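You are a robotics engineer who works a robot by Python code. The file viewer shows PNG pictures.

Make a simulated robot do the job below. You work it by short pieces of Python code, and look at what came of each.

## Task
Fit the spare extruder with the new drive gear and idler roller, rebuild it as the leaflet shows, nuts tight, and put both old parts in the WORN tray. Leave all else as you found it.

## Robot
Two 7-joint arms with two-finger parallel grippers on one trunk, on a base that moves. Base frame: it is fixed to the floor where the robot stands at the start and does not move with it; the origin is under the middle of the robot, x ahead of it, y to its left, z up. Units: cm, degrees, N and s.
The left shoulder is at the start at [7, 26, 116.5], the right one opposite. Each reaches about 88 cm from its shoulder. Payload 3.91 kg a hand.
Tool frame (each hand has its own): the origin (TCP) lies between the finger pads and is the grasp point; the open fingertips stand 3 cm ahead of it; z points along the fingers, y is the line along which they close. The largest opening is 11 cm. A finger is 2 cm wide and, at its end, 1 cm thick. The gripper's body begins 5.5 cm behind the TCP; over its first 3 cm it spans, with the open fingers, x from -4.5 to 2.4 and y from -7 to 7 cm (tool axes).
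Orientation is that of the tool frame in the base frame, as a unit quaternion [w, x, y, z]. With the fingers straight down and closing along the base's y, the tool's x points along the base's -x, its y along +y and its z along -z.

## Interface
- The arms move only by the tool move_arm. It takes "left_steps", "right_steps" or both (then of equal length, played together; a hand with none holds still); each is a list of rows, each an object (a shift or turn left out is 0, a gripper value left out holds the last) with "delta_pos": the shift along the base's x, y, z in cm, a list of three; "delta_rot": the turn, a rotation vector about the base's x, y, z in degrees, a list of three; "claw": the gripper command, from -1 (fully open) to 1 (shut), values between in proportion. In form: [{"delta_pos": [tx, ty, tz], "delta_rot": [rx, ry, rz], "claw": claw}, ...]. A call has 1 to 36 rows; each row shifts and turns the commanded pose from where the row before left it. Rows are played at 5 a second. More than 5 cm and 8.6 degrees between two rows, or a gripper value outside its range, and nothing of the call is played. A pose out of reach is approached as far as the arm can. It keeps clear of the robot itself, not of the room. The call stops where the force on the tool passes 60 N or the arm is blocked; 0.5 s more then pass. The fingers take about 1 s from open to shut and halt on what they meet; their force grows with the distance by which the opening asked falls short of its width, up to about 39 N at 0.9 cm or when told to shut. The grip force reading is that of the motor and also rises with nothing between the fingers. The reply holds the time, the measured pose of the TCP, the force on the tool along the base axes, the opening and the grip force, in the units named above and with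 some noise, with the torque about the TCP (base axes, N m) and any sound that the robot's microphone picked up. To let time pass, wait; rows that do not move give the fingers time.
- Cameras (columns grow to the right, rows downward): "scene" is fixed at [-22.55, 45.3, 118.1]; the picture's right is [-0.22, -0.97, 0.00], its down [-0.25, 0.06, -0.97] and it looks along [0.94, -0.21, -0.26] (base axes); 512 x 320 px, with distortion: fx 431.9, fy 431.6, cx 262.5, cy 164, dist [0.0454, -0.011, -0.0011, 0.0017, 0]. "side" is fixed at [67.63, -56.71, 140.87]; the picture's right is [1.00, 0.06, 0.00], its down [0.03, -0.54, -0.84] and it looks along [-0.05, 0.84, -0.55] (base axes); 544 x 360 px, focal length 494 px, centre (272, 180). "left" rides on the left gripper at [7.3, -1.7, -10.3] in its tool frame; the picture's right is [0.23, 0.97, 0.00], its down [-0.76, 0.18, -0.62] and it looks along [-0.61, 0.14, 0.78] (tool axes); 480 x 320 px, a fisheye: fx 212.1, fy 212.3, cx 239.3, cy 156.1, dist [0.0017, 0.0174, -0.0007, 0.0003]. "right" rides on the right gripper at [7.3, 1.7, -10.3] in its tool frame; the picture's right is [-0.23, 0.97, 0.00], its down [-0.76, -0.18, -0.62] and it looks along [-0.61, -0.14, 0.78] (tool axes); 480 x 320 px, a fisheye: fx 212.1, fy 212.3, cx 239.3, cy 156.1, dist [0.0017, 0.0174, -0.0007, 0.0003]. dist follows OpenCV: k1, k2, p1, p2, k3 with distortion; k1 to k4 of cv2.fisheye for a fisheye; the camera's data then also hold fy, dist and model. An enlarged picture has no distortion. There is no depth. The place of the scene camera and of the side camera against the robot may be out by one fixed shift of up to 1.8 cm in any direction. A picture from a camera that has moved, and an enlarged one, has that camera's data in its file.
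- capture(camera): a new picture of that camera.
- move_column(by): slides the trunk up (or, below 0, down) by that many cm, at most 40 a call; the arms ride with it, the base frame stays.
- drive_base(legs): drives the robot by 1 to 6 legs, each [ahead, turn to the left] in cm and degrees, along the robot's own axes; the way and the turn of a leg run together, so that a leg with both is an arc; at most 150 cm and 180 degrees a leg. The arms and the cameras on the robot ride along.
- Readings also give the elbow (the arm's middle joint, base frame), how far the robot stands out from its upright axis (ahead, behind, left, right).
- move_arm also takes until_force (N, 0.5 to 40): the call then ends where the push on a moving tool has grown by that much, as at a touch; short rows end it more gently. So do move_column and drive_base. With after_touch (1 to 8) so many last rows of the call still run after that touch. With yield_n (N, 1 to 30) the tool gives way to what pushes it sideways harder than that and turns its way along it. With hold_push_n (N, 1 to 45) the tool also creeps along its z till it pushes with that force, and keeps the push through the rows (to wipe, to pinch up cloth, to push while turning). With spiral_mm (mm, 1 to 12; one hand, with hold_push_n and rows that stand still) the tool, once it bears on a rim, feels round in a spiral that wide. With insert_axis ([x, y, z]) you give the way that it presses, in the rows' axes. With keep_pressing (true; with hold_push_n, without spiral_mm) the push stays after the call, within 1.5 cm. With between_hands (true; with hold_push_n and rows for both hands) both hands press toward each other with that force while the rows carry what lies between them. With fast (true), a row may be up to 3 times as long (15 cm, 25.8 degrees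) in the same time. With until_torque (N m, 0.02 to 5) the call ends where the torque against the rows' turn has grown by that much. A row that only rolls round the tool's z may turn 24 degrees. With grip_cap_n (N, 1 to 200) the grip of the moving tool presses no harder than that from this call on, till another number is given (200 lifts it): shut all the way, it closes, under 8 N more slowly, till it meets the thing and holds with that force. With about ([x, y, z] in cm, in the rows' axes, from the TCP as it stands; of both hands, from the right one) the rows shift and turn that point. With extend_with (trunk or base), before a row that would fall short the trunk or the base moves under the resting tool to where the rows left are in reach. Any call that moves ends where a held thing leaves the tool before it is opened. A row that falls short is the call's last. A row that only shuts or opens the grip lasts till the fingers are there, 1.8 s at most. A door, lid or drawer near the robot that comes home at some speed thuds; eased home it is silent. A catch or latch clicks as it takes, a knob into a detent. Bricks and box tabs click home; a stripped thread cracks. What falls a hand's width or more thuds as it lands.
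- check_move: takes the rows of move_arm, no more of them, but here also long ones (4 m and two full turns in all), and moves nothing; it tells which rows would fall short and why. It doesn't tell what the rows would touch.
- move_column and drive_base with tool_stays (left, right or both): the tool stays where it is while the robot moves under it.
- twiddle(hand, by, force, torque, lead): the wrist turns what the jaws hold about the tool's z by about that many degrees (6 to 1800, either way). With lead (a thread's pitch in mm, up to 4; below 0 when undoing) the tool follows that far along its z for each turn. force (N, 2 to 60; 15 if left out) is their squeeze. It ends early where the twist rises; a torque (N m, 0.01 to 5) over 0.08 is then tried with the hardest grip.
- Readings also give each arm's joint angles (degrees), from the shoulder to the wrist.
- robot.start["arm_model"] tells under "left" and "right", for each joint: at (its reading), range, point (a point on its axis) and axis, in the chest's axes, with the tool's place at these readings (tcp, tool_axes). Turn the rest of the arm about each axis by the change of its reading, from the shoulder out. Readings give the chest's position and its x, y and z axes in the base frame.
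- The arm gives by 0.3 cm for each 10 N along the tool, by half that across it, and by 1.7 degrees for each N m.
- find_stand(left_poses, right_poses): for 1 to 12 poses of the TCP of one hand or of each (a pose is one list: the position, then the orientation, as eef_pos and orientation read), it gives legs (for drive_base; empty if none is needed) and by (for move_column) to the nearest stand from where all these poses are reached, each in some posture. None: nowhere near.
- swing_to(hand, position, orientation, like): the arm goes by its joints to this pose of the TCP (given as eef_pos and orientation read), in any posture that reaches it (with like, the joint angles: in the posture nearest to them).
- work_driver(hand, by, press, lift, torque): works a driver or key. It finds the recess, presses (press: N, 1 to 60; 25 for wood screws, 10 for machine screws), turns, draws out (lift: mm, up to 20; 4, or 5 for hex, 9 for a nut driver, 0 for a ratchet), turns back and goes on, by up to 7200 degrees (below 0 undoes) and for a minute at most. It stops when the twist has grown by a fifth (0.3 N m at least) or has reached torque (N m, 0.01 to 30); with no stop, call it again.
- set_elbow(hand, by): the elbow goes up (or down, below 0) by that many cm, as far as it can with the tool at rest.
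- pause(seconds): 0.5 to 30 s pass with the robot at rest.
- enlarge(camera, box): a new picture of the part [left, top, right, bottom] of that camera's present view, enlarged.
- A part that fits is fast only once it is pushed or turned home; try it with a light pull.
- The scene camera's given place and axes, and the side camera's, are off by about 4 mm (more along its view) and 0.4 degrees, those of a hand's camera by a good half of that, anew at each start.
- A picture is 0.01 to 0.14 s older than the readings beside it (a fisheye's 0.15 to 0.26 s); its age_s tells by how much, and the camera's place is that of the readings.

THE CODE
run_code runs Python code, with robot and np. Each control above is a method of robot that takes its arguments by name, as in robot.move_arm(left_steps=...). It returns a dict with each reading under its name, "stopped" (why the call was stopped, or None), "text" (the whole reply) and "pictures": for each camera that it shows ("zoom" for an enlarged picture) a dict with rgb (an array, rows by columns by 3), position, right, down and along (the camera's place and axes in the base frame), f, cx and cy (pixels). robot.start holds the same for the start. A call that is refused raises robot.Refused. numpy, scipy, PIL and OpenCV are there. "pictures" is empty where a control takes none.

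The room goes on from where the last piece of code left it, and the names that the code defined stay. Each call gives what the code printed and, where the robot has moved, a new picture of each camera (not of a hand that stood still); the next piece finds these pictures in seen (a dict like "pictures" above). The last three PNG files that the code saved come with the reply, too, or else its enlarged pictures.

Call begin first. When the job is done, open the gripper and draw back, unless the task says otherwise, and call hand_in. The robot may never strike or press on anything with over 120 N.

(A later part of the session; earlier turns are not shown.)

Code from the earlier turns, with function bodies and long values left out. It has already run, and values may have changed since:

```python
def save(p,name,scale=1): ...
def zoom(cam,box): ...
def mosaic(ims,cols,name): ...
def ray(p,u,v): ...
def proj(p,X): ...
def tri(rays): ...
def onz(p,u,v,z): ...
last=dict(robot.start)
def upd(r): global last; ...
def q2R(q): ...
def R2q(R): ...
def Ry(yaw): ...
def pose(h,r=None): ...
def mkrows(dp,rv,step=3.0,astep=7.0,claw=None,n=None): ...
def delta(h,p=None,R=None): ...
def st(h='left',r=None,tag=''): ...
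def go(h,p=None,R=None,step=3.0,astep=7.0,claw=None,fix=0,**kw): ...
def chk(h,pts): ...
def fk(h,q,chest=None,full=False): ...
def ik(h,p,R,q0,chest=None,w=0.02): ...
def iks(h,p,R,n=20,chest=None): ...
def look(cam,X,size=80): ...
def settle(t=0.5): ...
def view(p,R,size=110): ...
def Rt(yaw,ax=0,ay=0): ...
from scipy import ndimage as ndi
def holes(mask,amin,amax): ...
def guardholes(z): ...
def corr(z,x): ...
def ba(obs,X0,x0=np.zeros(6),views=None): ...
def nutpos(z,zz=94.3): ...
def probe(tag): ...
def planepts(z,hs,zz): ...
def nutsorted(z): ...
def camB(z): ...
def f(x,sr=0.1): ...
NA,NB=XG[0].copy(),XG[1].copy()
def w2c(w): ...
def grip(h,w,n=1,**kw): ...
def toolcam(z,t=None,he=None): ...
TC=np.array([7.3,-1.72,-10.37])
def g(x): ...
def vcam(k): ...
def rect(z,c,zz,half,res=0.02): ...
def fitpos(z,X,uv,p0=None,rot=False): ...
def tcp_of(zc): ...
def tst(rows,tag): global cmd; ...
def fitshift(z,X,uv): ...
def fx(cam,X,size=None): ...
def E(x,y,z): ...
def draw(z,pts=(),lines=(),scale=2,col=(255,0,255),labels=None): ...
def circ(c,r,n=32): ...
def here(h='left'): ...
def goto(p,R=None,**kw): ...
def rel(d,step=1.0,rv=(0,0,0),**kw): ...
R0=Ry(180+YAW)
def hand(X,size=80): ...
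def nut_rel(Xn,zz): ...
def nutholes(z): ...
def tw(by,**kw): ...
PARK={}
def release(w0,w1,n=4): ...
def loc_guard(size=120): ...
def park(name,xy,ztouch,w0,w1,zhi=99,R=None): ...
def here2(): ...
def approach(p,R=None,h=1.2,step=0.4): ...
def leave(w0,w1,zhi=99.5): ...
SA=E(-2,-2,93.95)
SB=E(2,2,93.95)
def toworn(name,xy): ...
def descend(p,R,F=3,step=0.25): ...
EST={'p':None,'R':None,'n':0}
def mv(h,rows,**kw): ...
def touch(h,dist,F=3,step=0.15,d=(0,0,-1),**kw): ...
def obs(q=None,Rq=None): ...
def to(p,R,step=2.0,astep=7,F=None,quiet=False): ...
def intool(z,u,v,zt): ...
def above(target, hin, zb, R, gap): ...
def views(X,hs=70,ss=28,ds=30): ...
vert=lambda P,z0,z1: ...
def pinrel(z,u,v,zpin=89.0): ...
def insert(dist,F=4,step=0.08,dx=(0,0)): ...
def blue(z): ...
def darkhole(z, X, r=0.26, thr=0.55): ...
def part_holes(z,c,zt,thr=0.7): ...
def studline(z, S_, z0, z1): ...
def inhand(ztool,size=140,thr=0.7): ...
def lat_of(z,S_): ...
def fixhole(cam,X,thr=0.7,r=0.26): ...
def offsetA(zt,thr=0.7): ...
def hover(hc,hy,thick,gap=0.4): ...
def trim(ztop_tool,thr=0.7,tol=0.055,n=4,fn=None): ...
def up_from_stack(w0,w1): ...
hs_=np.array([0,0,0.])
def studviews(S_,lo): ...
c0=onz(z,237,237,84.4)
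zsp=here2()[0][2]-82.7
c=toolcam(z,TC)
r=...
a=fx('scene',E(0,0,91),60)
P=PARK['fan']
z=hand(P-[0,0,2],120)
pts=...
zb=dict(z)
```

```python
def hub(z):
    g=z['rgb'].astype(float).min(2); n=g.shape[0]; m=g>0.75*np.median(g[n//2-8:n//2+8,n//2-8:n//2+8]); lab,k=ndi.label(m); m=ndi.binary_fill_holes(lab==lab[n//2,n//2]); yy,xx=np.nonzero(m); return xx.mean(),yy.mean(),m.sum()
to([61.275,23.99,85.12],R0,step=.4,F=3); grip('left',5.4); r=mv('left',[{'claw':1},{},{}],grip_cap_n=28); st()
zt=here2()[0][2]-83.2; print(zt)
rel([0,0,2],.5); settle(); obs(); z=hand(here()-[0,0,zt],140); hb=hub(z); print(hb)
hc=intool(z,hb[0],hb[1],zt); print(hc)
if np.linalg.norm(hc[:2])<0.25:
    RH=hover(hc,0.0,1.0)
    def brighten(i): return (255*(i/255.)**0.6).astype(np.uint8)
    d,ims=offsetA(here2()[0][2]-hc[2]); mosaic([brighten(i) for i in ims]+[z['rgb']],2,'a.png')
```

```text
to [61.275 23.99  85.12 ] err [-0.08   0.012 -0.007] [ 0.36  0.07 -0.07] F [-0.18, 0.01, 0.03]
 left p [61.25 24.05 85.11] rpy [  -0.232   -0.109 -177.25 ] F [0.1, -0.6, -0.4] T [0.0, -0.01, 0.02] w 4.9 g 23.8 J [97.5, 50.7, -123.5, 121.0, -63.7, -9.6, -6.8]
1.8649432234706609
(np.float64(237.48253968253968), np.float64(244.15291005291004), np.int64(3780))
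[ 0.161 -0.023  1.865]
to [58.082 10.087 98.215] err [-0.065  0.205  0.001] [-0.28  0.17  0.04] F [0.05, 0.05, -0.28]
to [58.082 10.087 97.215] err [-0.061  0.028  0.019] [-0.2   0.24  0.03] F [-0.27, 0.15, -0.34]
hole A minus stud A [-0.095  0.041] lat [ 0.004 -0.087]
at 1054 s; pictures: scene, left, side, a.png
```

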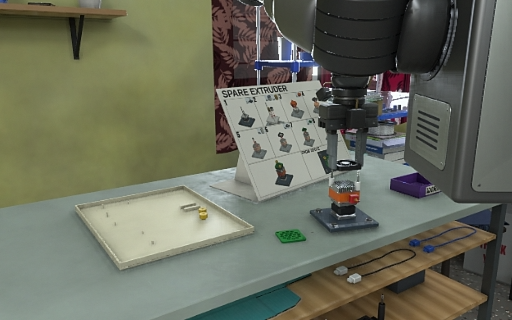

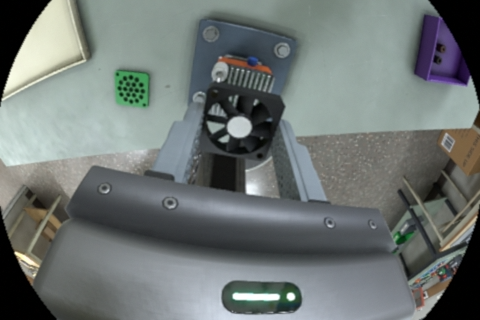

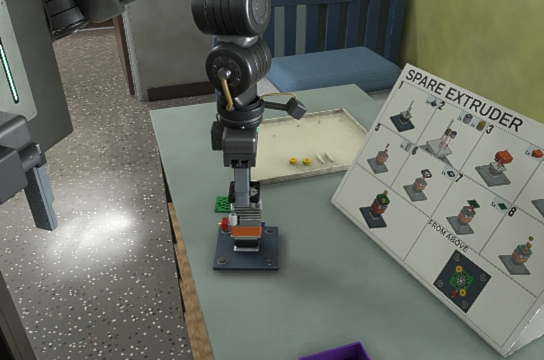

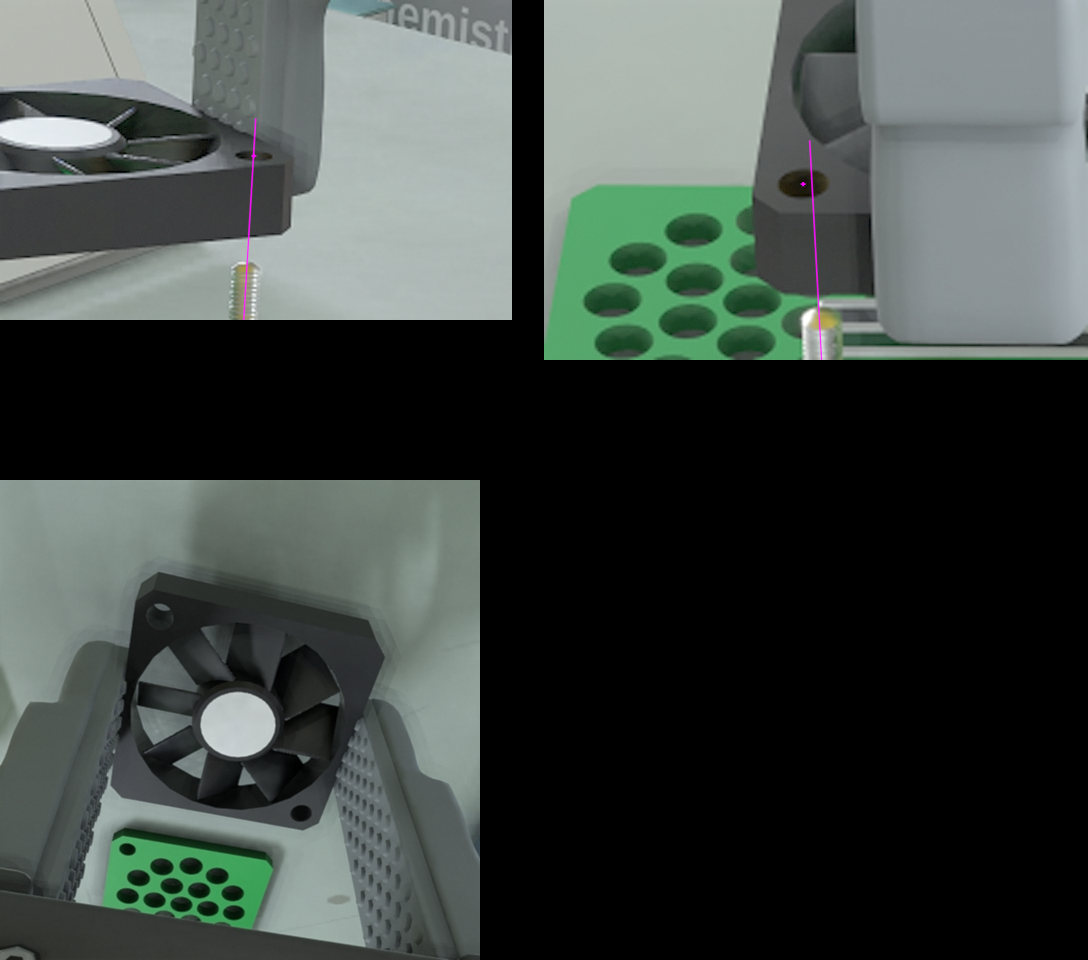

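```python
mv('left',[{'delta_pos':[0.07,-0.03,-0.08]},{}]); settle(); d,ims=offsetA(here2()[0][2]-hc[2])
r=insert(1.1,4,0.05)
if not r['stopped']: r=insert(2.0,5,0.07)
mosaic([fx('scene',E(0,0,92.3),60)['rgb'],fx('side',E(0,0,92.3),70)['rgb'],hand(E(0,0,92.6),130)['rgb']],2,'a.png')
```

```text
hole A minus stud A [nan nan] lat [  nan 0.011]
at [58.196 10.078 96.016] F [-0.53, 0.0, -0.18] T [0.02, 0.02, 0.01] w 4.9
STOPPED: stopped in row 26 (left hand): the force on the tool changed by as much as was asked; the 
at [58.105  9.968 94.495] F [-0.41, -0.06, 0.81] T [0.01, 0.0, 0.0] w 4.9
at 1066 s; pictures: scene, left, side, a.png
```

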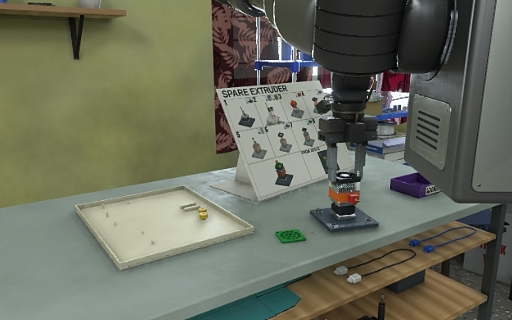

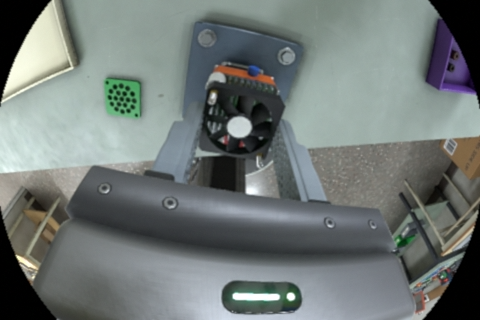

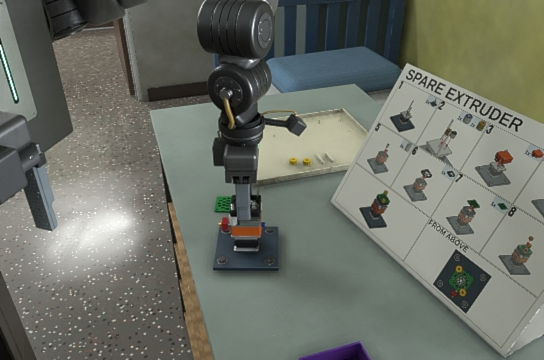

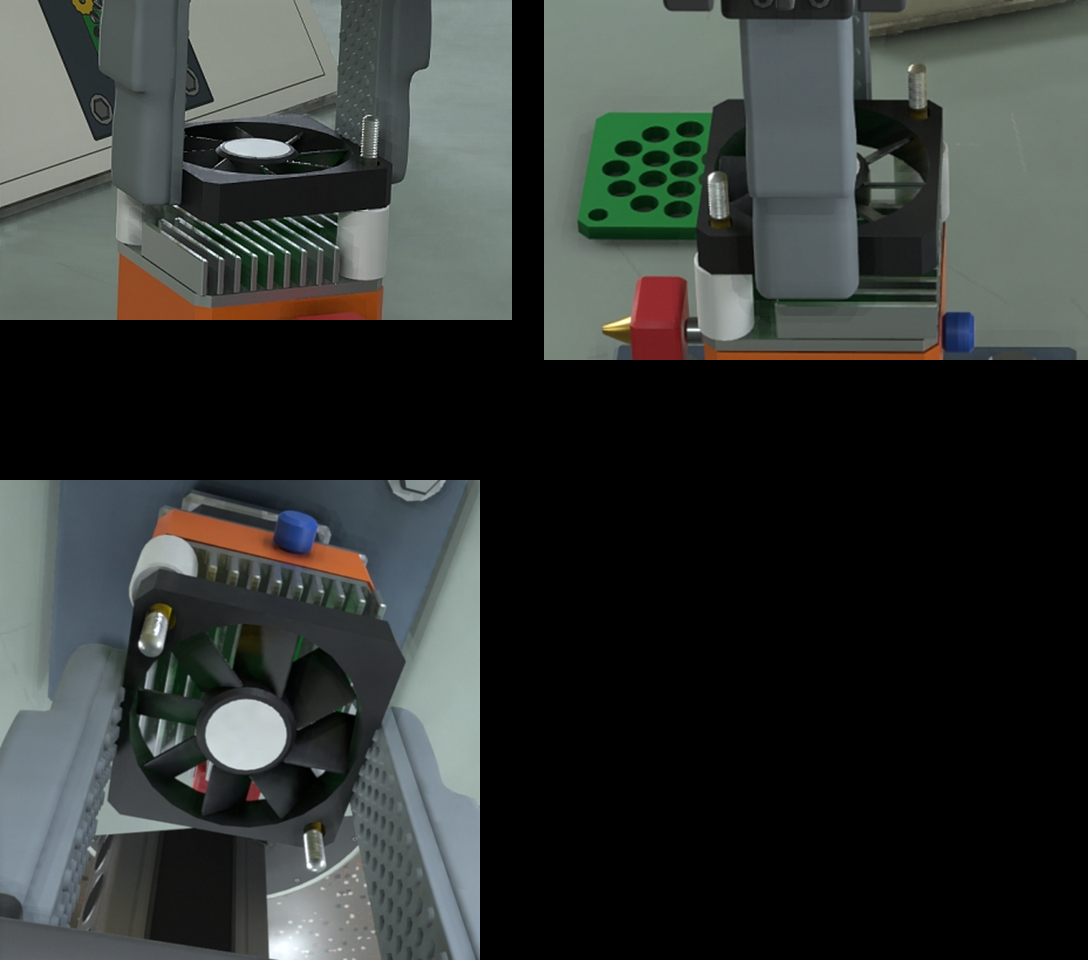

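```python
up_from_stack(4.92,6.3)
P=PARK['guard']; to([P[0],P[1],99.5],R0,quiet=True); to(P+[0,0,2.0],R0); z=hand(P-[0,0,2.5],120)
ph=part_holes(z,P,82.6); print(ph); c0=ph[0]
if abs(ph[2]-5.657)<0.1 and np.linalg.norm(c0[:2]-P[:2])<0.4:
    to([c0[0],c0[1],85.5],R0,step=.4,F=3); r=touch('left',0.9,2,0.05); settle(); print(obs()[0])
    mv('left',[{'delta_pos':[0,0,0.08]},{}]); settle(); print(here2()[0],last['left_mean force'])
    grip('left',5.4); r=mv('left',[{'claw':1},{},{}],grip_cap_n=28); st()
    zt=here2()[0][2]-82.6; hc,hy,z=inhand(zt); hc[2]=(hc[2]+zt)/2
    rel([0,0,1.5],.3); settle(); obs(); st()
    mosaic([z['rgb'],hand(here()-[0,0,zt],140)['rgb'],fx('scene',here()-[0,0,zt],60)['rgb']],2,'a.png')
```

```text
to [52.95 23.64 87.08] err [-0.049  0.157 -0.07 ] [0.32 0.01 0.02] F [-0.4, 0.23, -0.4]
(array([52.946, 23.422, 82.6  ]), np.float64(2.8025734434553655), np.float64(5.71941910995997), [(np.float64(309.71604938271605), np.float64(355.4845679012346), np.float64(0.23545061023966327)), (np.float64(169.5035587188612), np.float64(145.97153024911032), np.float64(0.25755728589305477))])
to [52.946 23.422 85.5  ] err [ 0.036  0.023 -0.073] [-0.08  0.17 -0.03] F [0.03, 0.28, -0.12]
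STOPPED: stopped in row 11 (left hand): the force on the tool changed by as much as was asked; the 
[52.877 23.493 85.049]
[52.841 23.462 85.136] [0.11, 0.22, -0.04]
 left p [52.87 23.43 85.08] rpy [   0.226   -0.12  -177.136] F [-0.6, 0.3, -0.6] T [-0.01, -0.01, 0.01] w 4.91 g 23.5 J [94.1, 51.1, -123.3, 137.6, -66.6, -19.7, 8.2]
in hand: centre [ 0.077 -0.024  2.408] yaw -0.03 span at nominal depth 5.673
 left p [52.91 23.49 86.59] rpy [   0.226   -0.12  -177.136] F [-0.2, 0.7, -0.7] T [-0.01, -0.02, -0.02] w 4.91 g 23.2 J [96.4, 51.4, -122.6, 139.2, -68.0, -17.5, 9.8]
at 1088 s; pictures: scene, left, side, a.png
```

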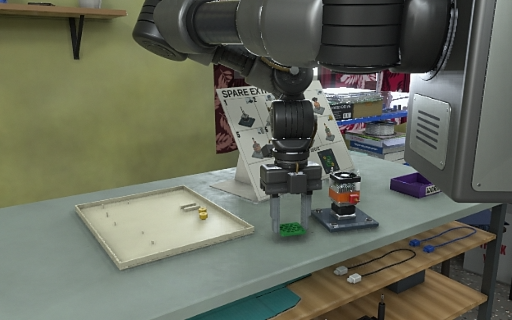

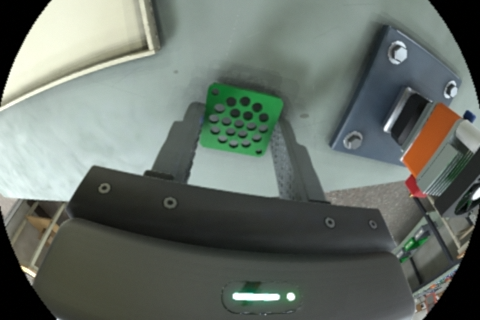

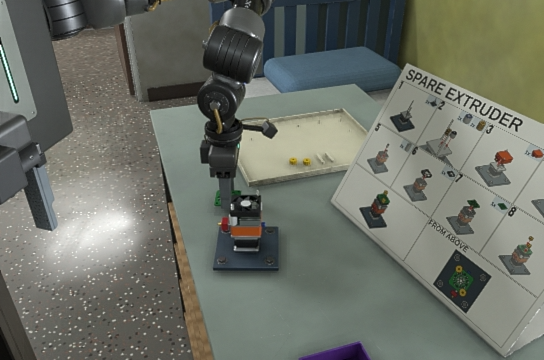

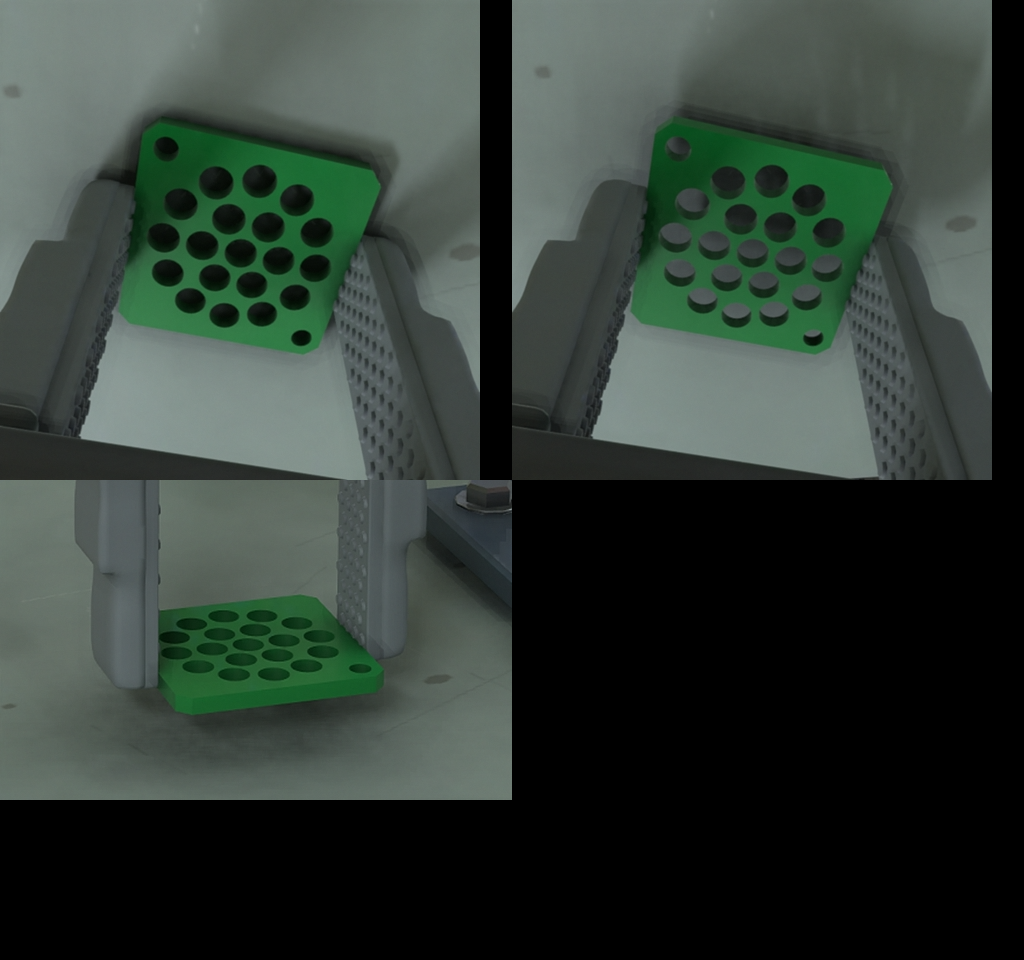

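```python
RH=hover(hc,hy,0.4,gap=0.45)
ok,ims=trim(hc[2],thr=0.75,tol=0.065,n=3)
print(ok)
if ok:
    r=insert(1.0,3.5,0.05)
    if not r['stopped']: r=insert(1.0,4,0.05)
mosaic(ims+[fx('scene',E(0,0,93),60)['rgb'],fx('side',E(0,0,93),70)['rgb']],2,'a.png')
```

```text
to [58.165 10.09  98.176] err [ 0.037  0.051 -0.06 ] [-0.07 -0.16 -0.  ] F [-0.27, -0.22, 0.41]
to [58.165 10.09  97.226] err [-0.049 -0.017  0.018] [ 0.02 -0.09  0.02] F [0.21, -0.17, -0.02]
hole A minus stud A [-0.005 -0.005] lat [ 0.007 -0.006]
True
at [58.228 10.205 96.163] F [-0.2, 0.36, -0.04] T [0.0, 0.02, 0.02] w 4.91
STOPPED: stopped in row 20 (left hand): the force on the tool changed by as much as was asked; the 
at [58.207 10.122 95.441] F [0.06, -0.18, 1.2] T [-0.02, 0.03, -0.03] w 4.91
at 1106 s; pictures: scene, left, side, a.png
```

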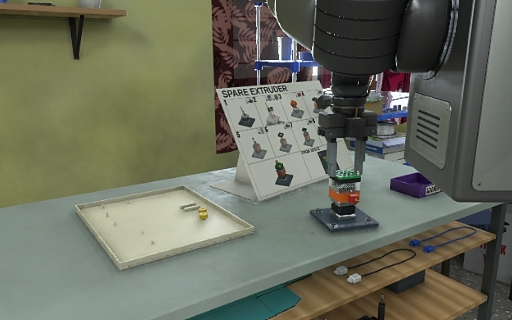

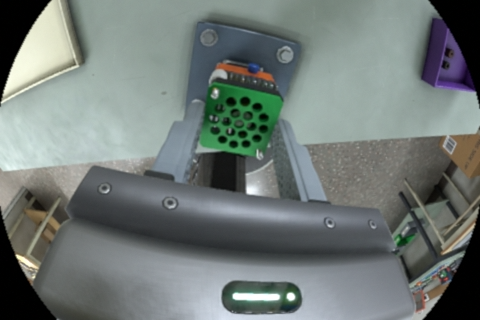

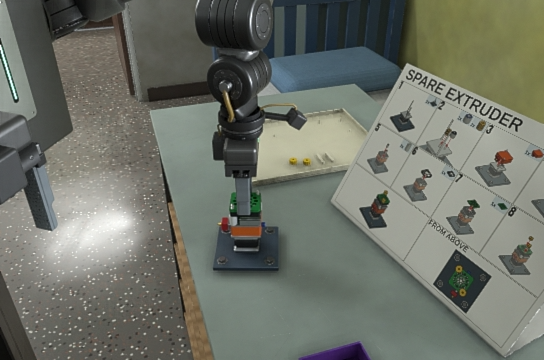

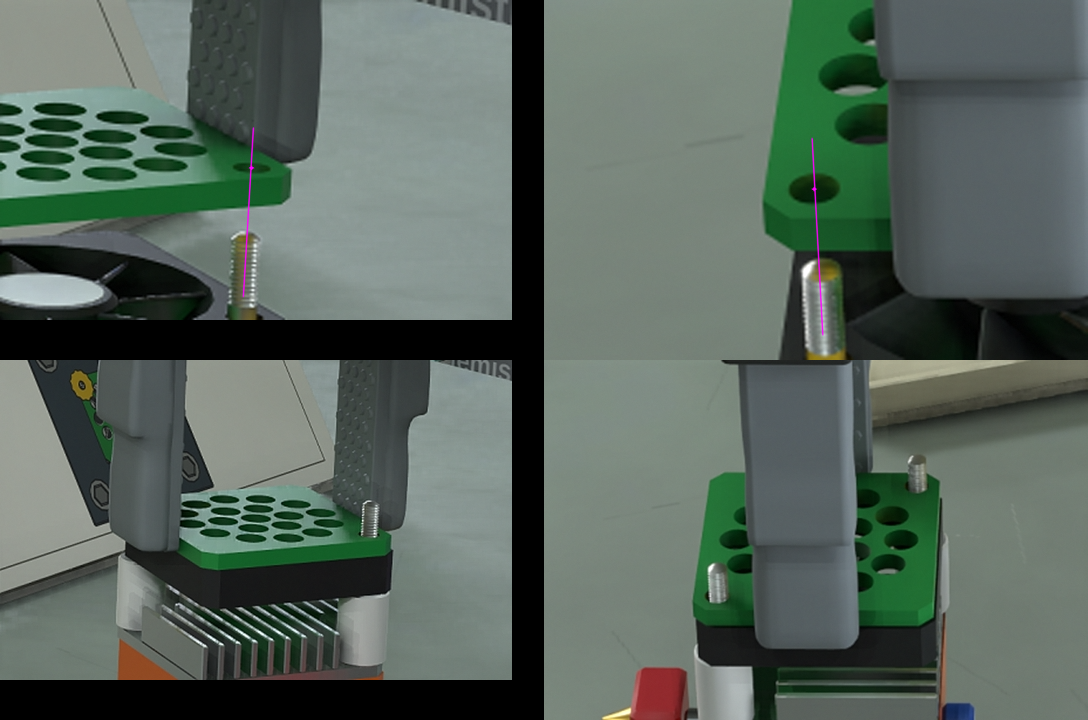

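```python
up_from_stack(4.92,6.2); a0=fx('scene',E(0,0,91),70); grip('left',3.0)
def fetch_nut(name):
    P=PARK[name]; to([64,28,98],R0,step=3,quiet=True); to([P[0],P[1],92],R0,step=3,quiet=True); to([P[0],P[1],87.2],R0)
    X=np.array([P[0],P[1],83.92]); d,z=nut_rel(X,83.92); c=tcp_of(z)[0]+d; print('nut at',c)
    to([c[0],c[1],85.72],R0,step=.3,F=3)
    for i in range(3):
        d,z=nut_rel(X,83.92); print('rel',d)
        if abs(d[0]-0.03)<0.05 and abs(d[1])<0.12: break
        mv('left',[{'delta_pos':[0.8*(d[0]-0.03),0.8*d[1],0]},{}]); settle()
    r=mv('left',[{'claw':1},{},{}],grip_cap_n=20); st(); zt=here2()[0][2]-83.92
    rel([0,0,2],.5); settle(); obs(); z=hand(here()-[0,0,zt],80); h=nutholes(z)
    hn=intool(z,h[0][0],h[0][1],zt) if h else np.array([0,0,zt]); print('in hand',hn,len(h)); return hn,z
hn,zn=fetch_nut('nutA')
def nut_hover(S_,hn):
    zb=hn[2]+1.22
    to([65,30,100],R0,step=3,quiet=True); to(above(S_,hn,zb,R0,3.0),R0,step=3,quiet=True); to(above(S_,hn,zb,R0,1.4),R0,step=.5); to(above(S_,hn,zb,R0,0.4),R0,step=.25,F=3)
nut_hover(SA,hn)
mosaic(studviews(SA,(-0.03,0.035))+[a0['rgb']],2,'a.png')
```

```text
to [65.49 39.42 87.2 ] err [-0.004  0.045  0.219] [-0.06 -0.03  0.08] F [0.13, 0.52, -0.23]
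nut at [65.564 39.583 83.92 ]
to [65.564 39.583 85.72 ] err [ 0.002 -0.101 -0.098] [-0.11  0.07  0.05] F [0.04, 0.03, 0.16]
rel [-0.05  -0.078 -1.743]
rel [ 0.098  0.006 -1.684]
rel [-0.072  0.003 -1.863]
 left p [65.43 39.44 85.7 ] rpy [   0.117    0.112 -177.136] F [0.3, -0.2, 1.0] T [0.03, -0.05, 0.01] w 1.66 g 18.1 J [98.8, 70.2, -121.2, 105.0, -67.0, -2.8, -40.0]
in hand [ 0.131 -0.026  1.804] 1
to [56.214  7.989 98.374] err [0.092 0.087 0.075] [ 0.25 -0.11 -0.05] F [0.1, 0.29, -0.21]
to [56.214  7.989 97.374] err [-0.13  -0.066  0.069] [ 0.19 -0.13 -0.01] F [0.16, -0.15, -0.13]
at 1136 s; pictures: scene, left, side, a.png
```

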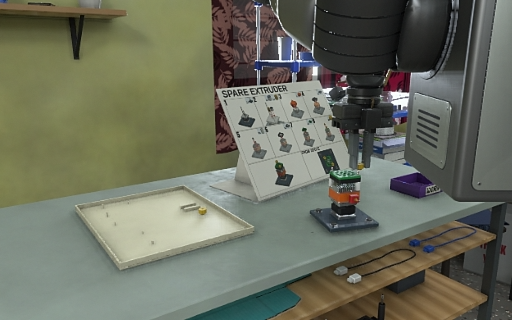

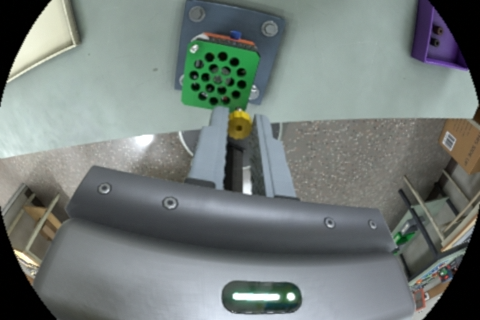

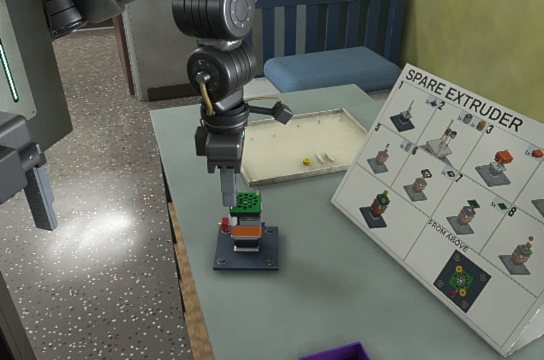

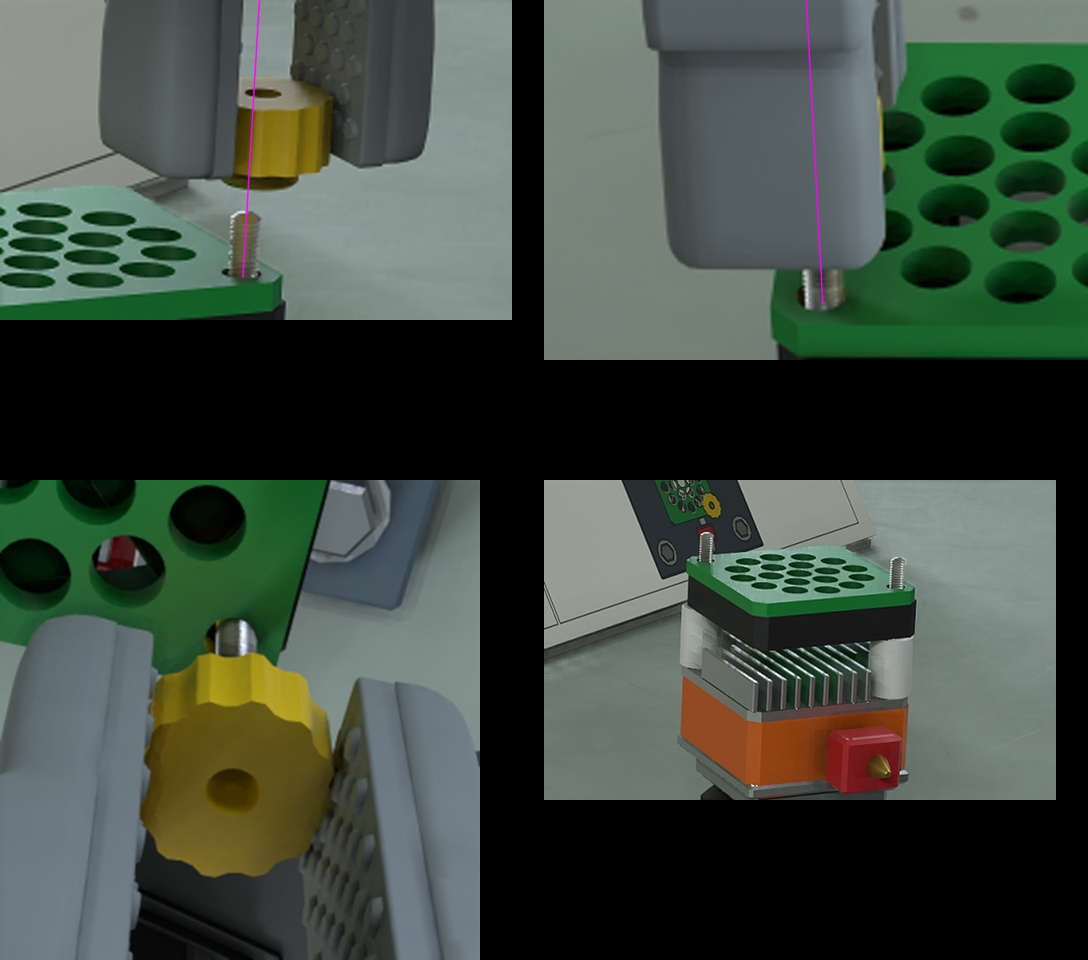

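```python
mv('left',[{'delta_pos':[0.15,0.04,-0.12]},{}]); settle()
v0=studviews(SA,(-0.03,0.035))
r=insert(1.3,4,0.05); print('nut bottom',here2()[0][2]-hn[2]-1.22)
mosaic(v0[:2]+studviews(SA,(-0.03,0.035))[:2],2,'a.png')
```

```text
STOPPED: stopped in row 23 (left hand): the force on the tool changed by as much as was asked; the 
at [56.313  8.071 96.415] F [1.89, -0.47, 0.52] T [-0.05, -0.04, -0.01] w 1.66
nut bottom 93.39117055428952
at 1143 s; pictures: scene, left, side, a.png
```

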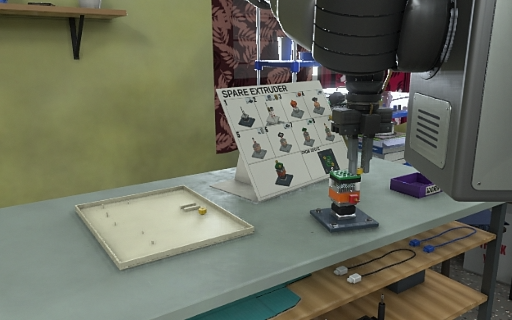

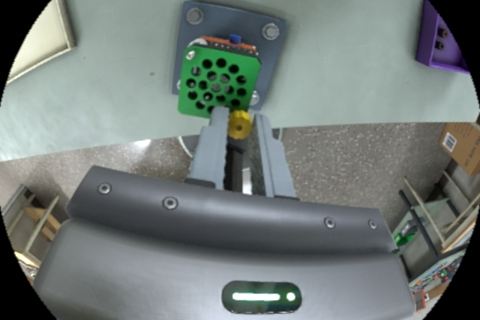

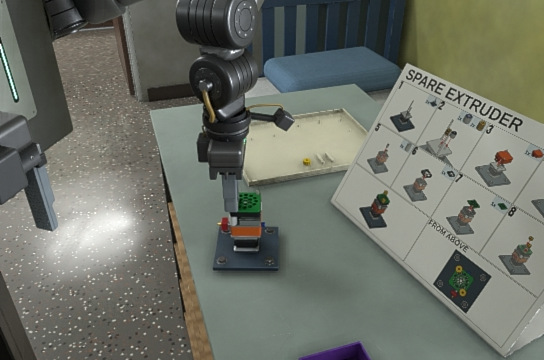

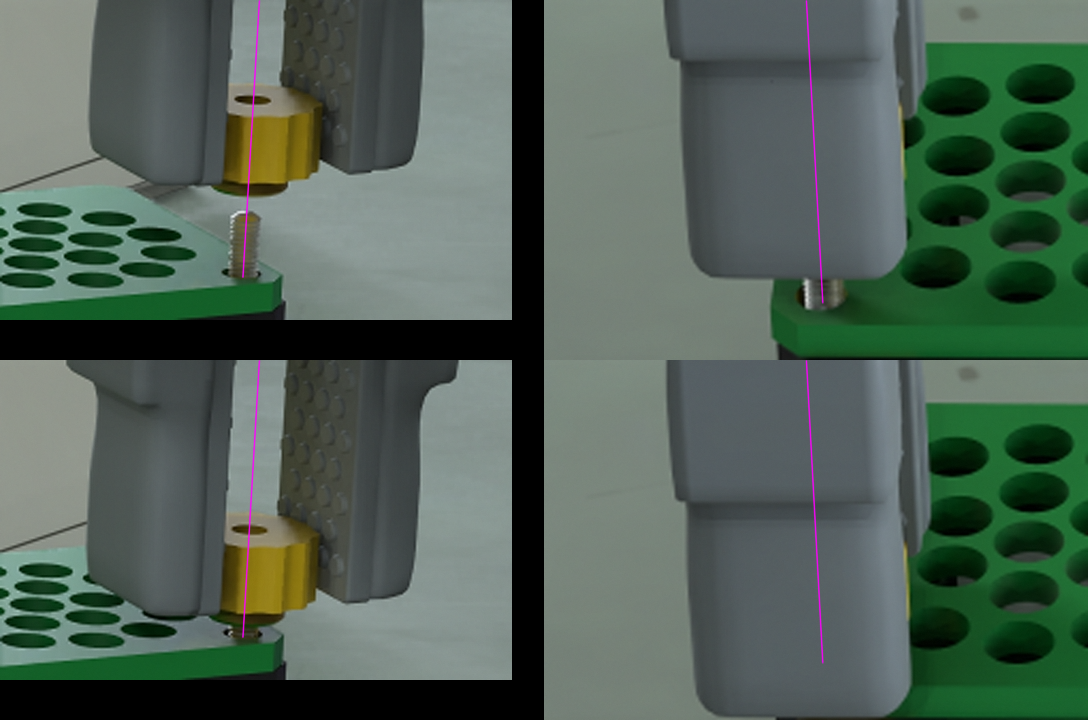

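```python
ab=R0.apply([hn[0]*0.8,hn[1],0]).tolist()
r=mv('left',[{'delta_rot':[0,0,-7]}]*14,hold_push_n=3,about=ab); print(r['text'][-200:]); st(); EST['p']=None
release(1.7,2.8); settle(); st()
to([NA[0],NA[1],96.35],R0,astep=8)
def nut_top(N_):
    z=fx('scene',N_,30); return z
a=nut_top(NA); d,z=nut_rel(NA,94.52); print(d)
mosaic([draw(a,[NA+[0,0,.1*i] for i in range(5)],scale=1),z['rgb']],2,'a.png')
```

```text
x, y, heading: [13.1, 0.03, -13.6]
stands out: [47.6, 28.4, 47.5, 46.4]
chest position: [13.06, -0.1, 120.98]
chest axes: [[0.9714, -0.2376, -0.0004], [0.2376, 0.9714, 0.0004], [0.0003, -0.0005, 1.0]]
 left p [56.29  8.11 96.36] rpy [-0.007  0.162 84.894] F [2.0, -3.3, 3.0] T [0.0, 0.02, 0.03] w 1.66 g 17.7 J [107.9, 26.5, -110.9, 131.5, -69.9, 3.6, -68.7]
 left p [56.32  7.97 96.14] rpy [-0.092  0.239 84.809] F [-0.1, -0.2, -0.2] T [0.02, 0.0, 0.02] w 2.77 g 0.0 J [107.9, 26.5, -110.9, 131.5, -69.9, 3.6, -68.7]
to [56.345  8.023 96.35 ] err [ 0.041  0.259 -0.093] [-0.3   0.1   0.19] F [0.15, 0.09, 0.28]
[ 0.135 -0.177 -1.674]
at 1152 s; pictures: scene, left, side, a.png
```

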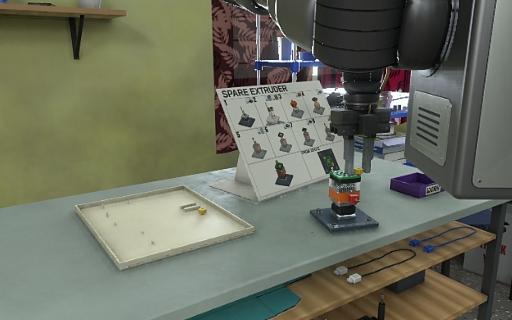

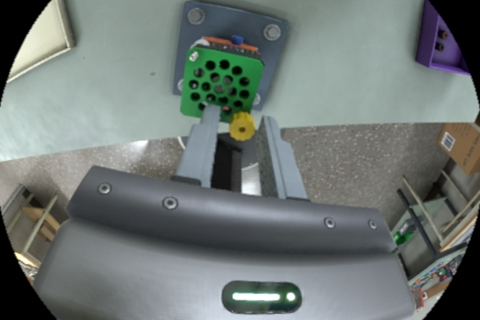

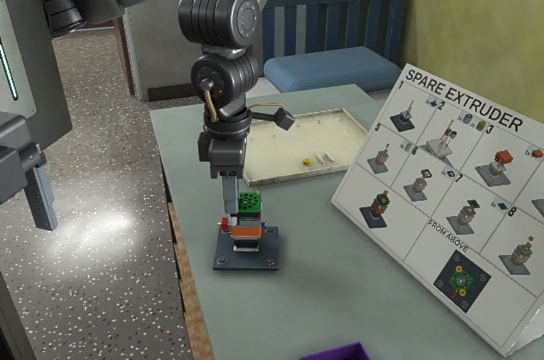

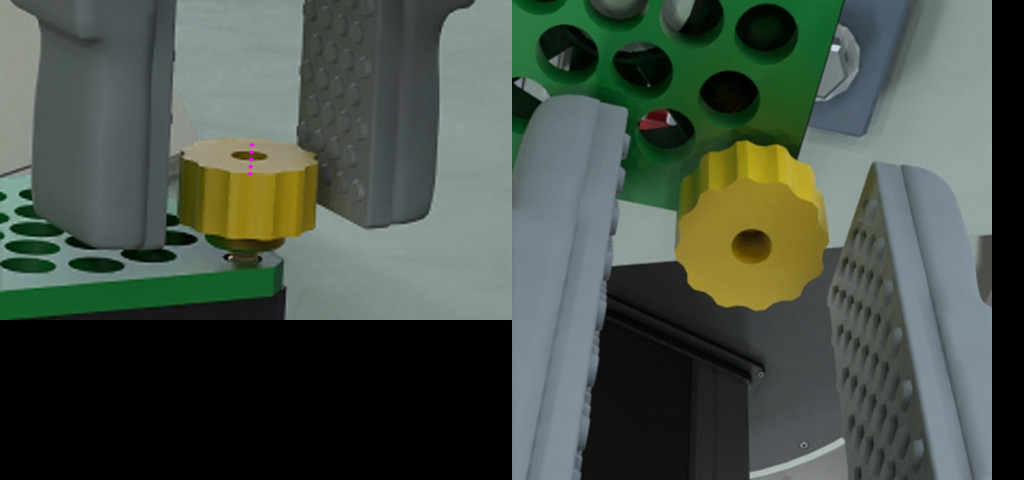

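```python
def centre_nut(N_,ztop,ztcp):
    for i in range(4):
        d,z=nut_rel(N_,ztop); print('rel',d); e=np.array([d[0]-0.04,d[1],0]); ez=ztcp-here2()[0][2]
        if np.linalg.norm(e)<0.07 and abs(ez)<0.1: return
        mv('left',[{'delta_pos':[0.65*e[0],0.65*e[1],0.7*ez]},{}]); settle()
centre_nut(NA,94.49,96.33)
r=tw(900,force=15,lead=0.7); EST['p']=None
a=nut_top(NA); mosaic([draw(a,[NA+[0,0,.1*i] for i in range(5)],scale=1),hand(NA,80)['rgb']],2,'a.png')
```

```text
rel [ 0.117 -0.183 -1.704]
rel [ 0.099 -0.089 -1.844]
rel [-0.049 -0.078 -1.888]
rel [ 0.067  0.004 -1.874]
rolled 900.0 strokes 6 stopped None | fingers rolled: 900.0 / strokes: 6
 left p [56.35  7.83 96.11] rpy [0.465 0.216 3.323] F [0.1, 0.5, 0.0] T [-0.02, -0.02, 0.02] w 2.78 g 0.1 J [96.9, 28.0, -96.5, 130.4, -83.9, 3.0, -150.9]
at 1202 s; pictures: scene, left, side, a.png
```

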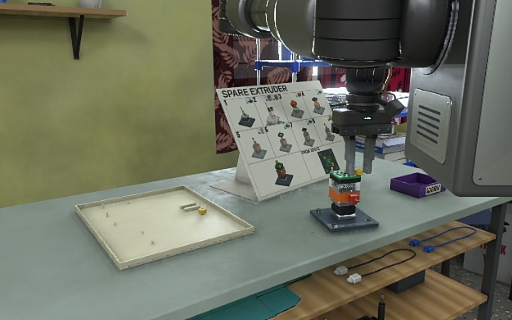

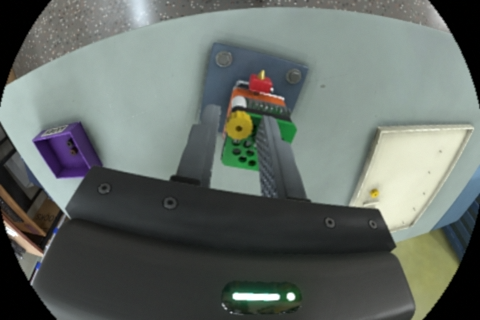

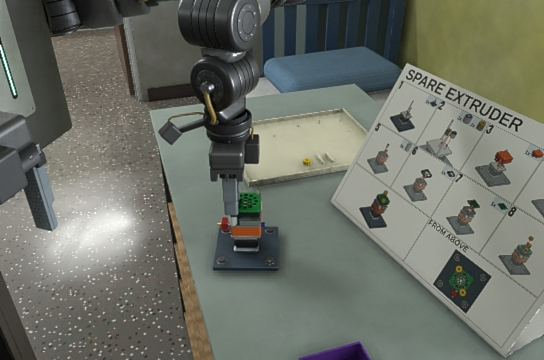

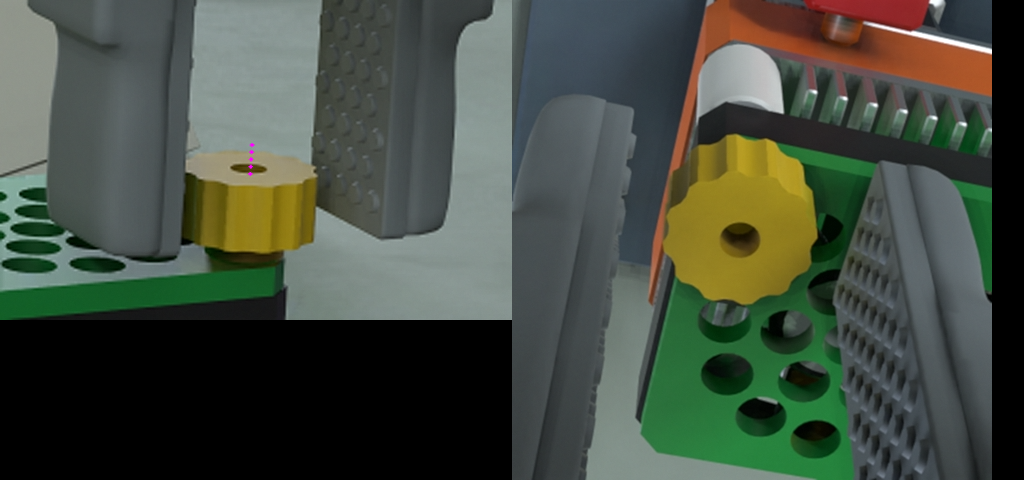

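```python
r=upd(robot.set_elbow(hand='left',by=8)); EST['p']=None
to([NA[0],NA[1],96.15],R0,astep=8); centre_nut(NA,94.31,96.13)
r=tw(720,force=15,lead=0.7); EST['p']=None
a=nut_top(NA); mosaic([draw(a,[NA+[0,0,.1*i] for i in range(5)],scale=1),hand(NA,80)['rgb']],2,'a.png')
```

```text
to [56.345  8.023 96.15 ] err [ 0.027 -0.171 -0.013] [-0.01  0.2  -0.12] F [0.05, -0.25, -0.2]
rel [ 0.065  0.108 -1.795]
rel [ 0.05   0.006 -1.744]
rolled 559.0 strokes 11 stopped it turns too hard, or the strokes slip, at about 0.30 N m | fingers rolled: 559.0 / strokes: 11 / stopped: it turns too hard, or the strokes slip, at about 0.30 N m
 left p [56.3   7.86 95.79] rpy [  0.215  -0.781 165.521] F [0.1, -0.4, 0.4] T [0.0, -0.02, -0.01] w 2.73 g 0.0 J [95.6, 28.6, -95.0, 130.3, -84.8, 2.9, 11.0]
at 1276 s; pictures: scene, left, side, a.png
```

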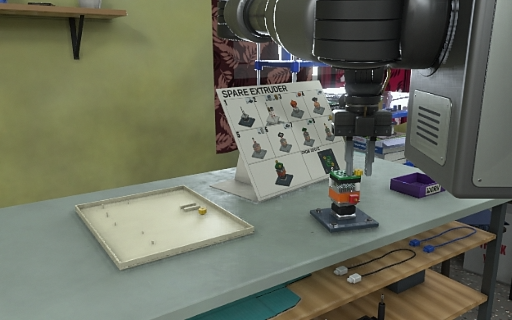

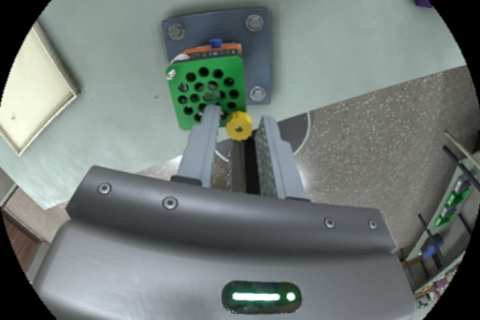

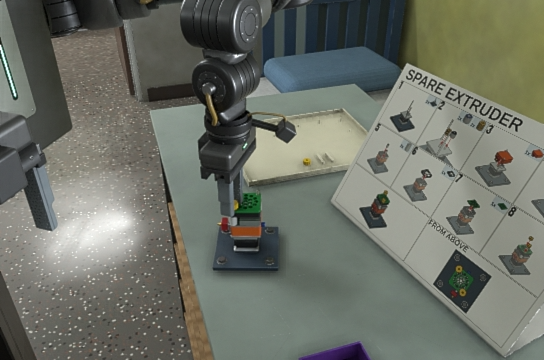

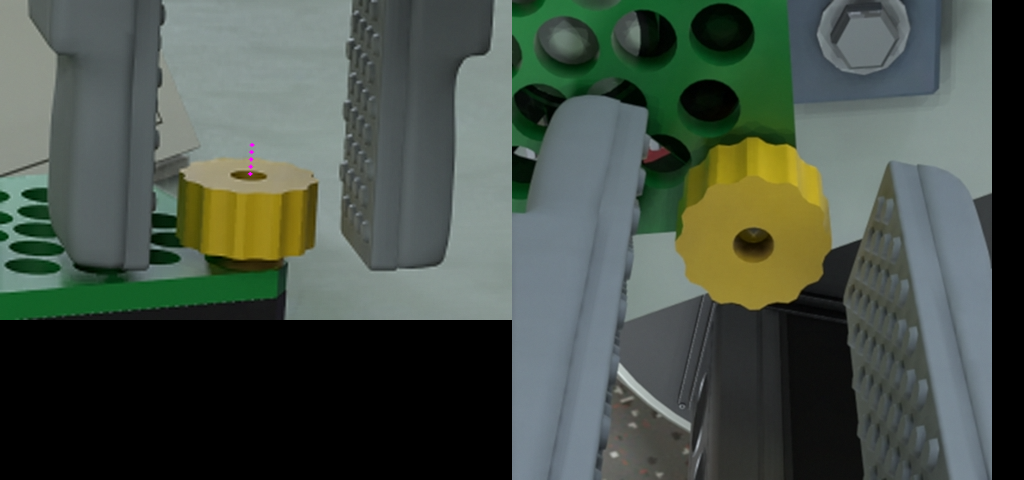

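```python
print([k for k in r if 'sound' in k.lower()])
rel([0,0,2],.5); rel([0,0,2]); r=upd(robot.set_elbow(hand='left',by=8)); EST['p']=None
to([NA[0],NA[1],100],R0,quiet=True); grip('left',3.0)
hn,zn=fetch_nut('nutB')
nut_hover(SB,hn)
mosaic(studviews(SB,(-0.09,0.03)),2,'a.png')
```

```text
[]
to [68.53 39.41 87.2 ] err [ 0.122 -0.05  -0.012] [-0.26 -0.03  0.09] F [0.12, -0.48, -0.17]
nut at [68.426 39.308 83.92 ]
to [68.426 39.308 85.72 ] err [ 0.042 -0.071  0.006] [-0.17 -0.11  0.03] F [-0.04, -0.08, -0.16]
rel [ 0.131  0.116 -1.842]
rel [ 0.045  0.123 -1.725]
rel [ 0.053  0.024 -1.631]
 left p [68.44 39.25 85.51] rpy [  -0.226    0.12  -177.251] F [0.1, -0.3, 0.7] T [-0.01, -0.03, 0.01] w 1.64 g 18.0 J [100.6, 65.7, -124.4, 98.6, -65.0, 0.4, -41.7]
in hand [ 0.08  -0.018  1.649] 1
to [60.061 12.193 98.219] err [-0.009  0.102  0.068] [ 0.05  0.05 -0.01] F [-0.25, -0.36, -0.08]
to [60.061 12.193 97.219] err [ 0.099  0.004 -0.013] [-0.01  0.1  -0.2 ] F [-0.22, 0.16, 0.29]
at 1303 s; pictures: scene, left, side, a.png
```

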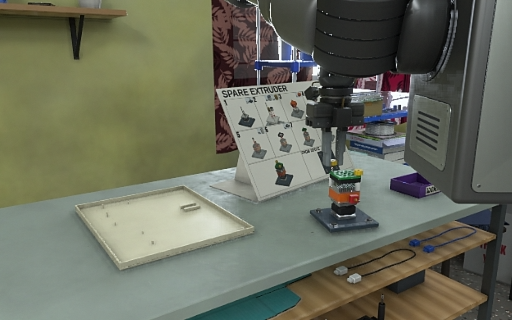

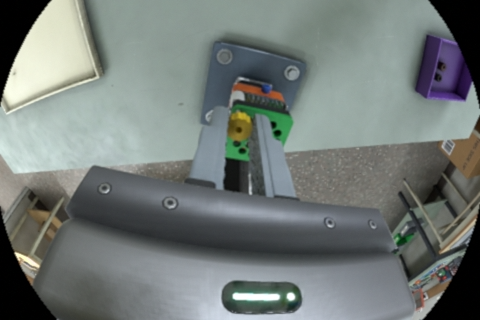

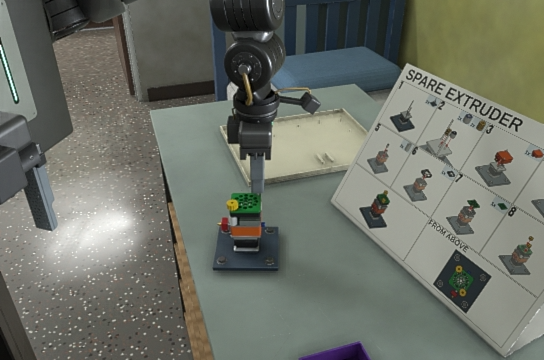

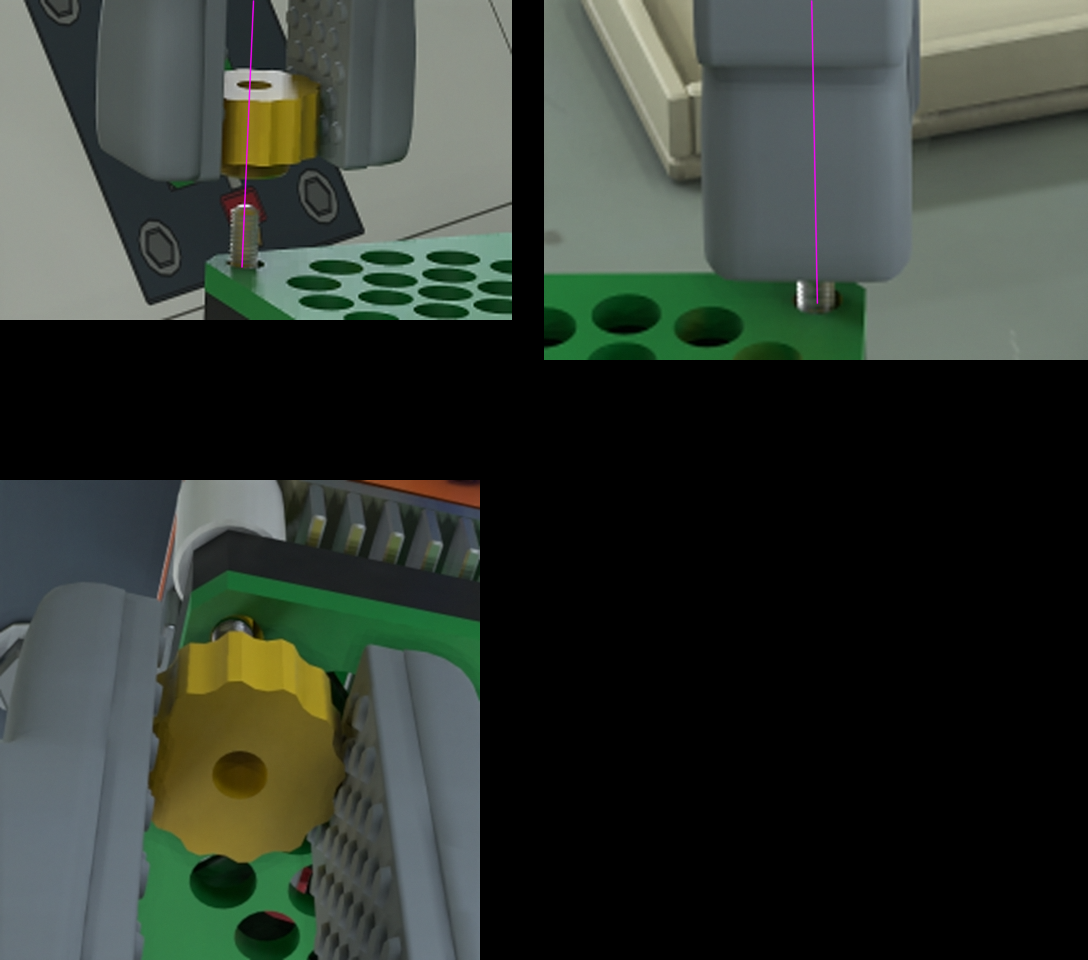

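```python
mv('left',[{'delta_pos':[-0.08,0.075,-0.12]},{}]); settle()
v0=studviews(SB,(-0.09,0.03))
r=insert(1.3,4,0.05); nb=here2()[0][2]-hn[2]-1.22; print('nut bottom',nb)
mosaic(v0[:2]+studviews(SB,(-0.09,0.03))[:2],2,'a.png')
```

```text
STOPPED: stopped in row 18 (left hand): the force on the tool changed by as much as was asked; the 
at [60.061 12.25  96.342] F [0.0, -0.13, 0.32] T [0.0, -0.01, -0.03] w 1.64
nut bottom 93.47322998017381
at 1309 s; pictures: scene, left, side, a.png
```

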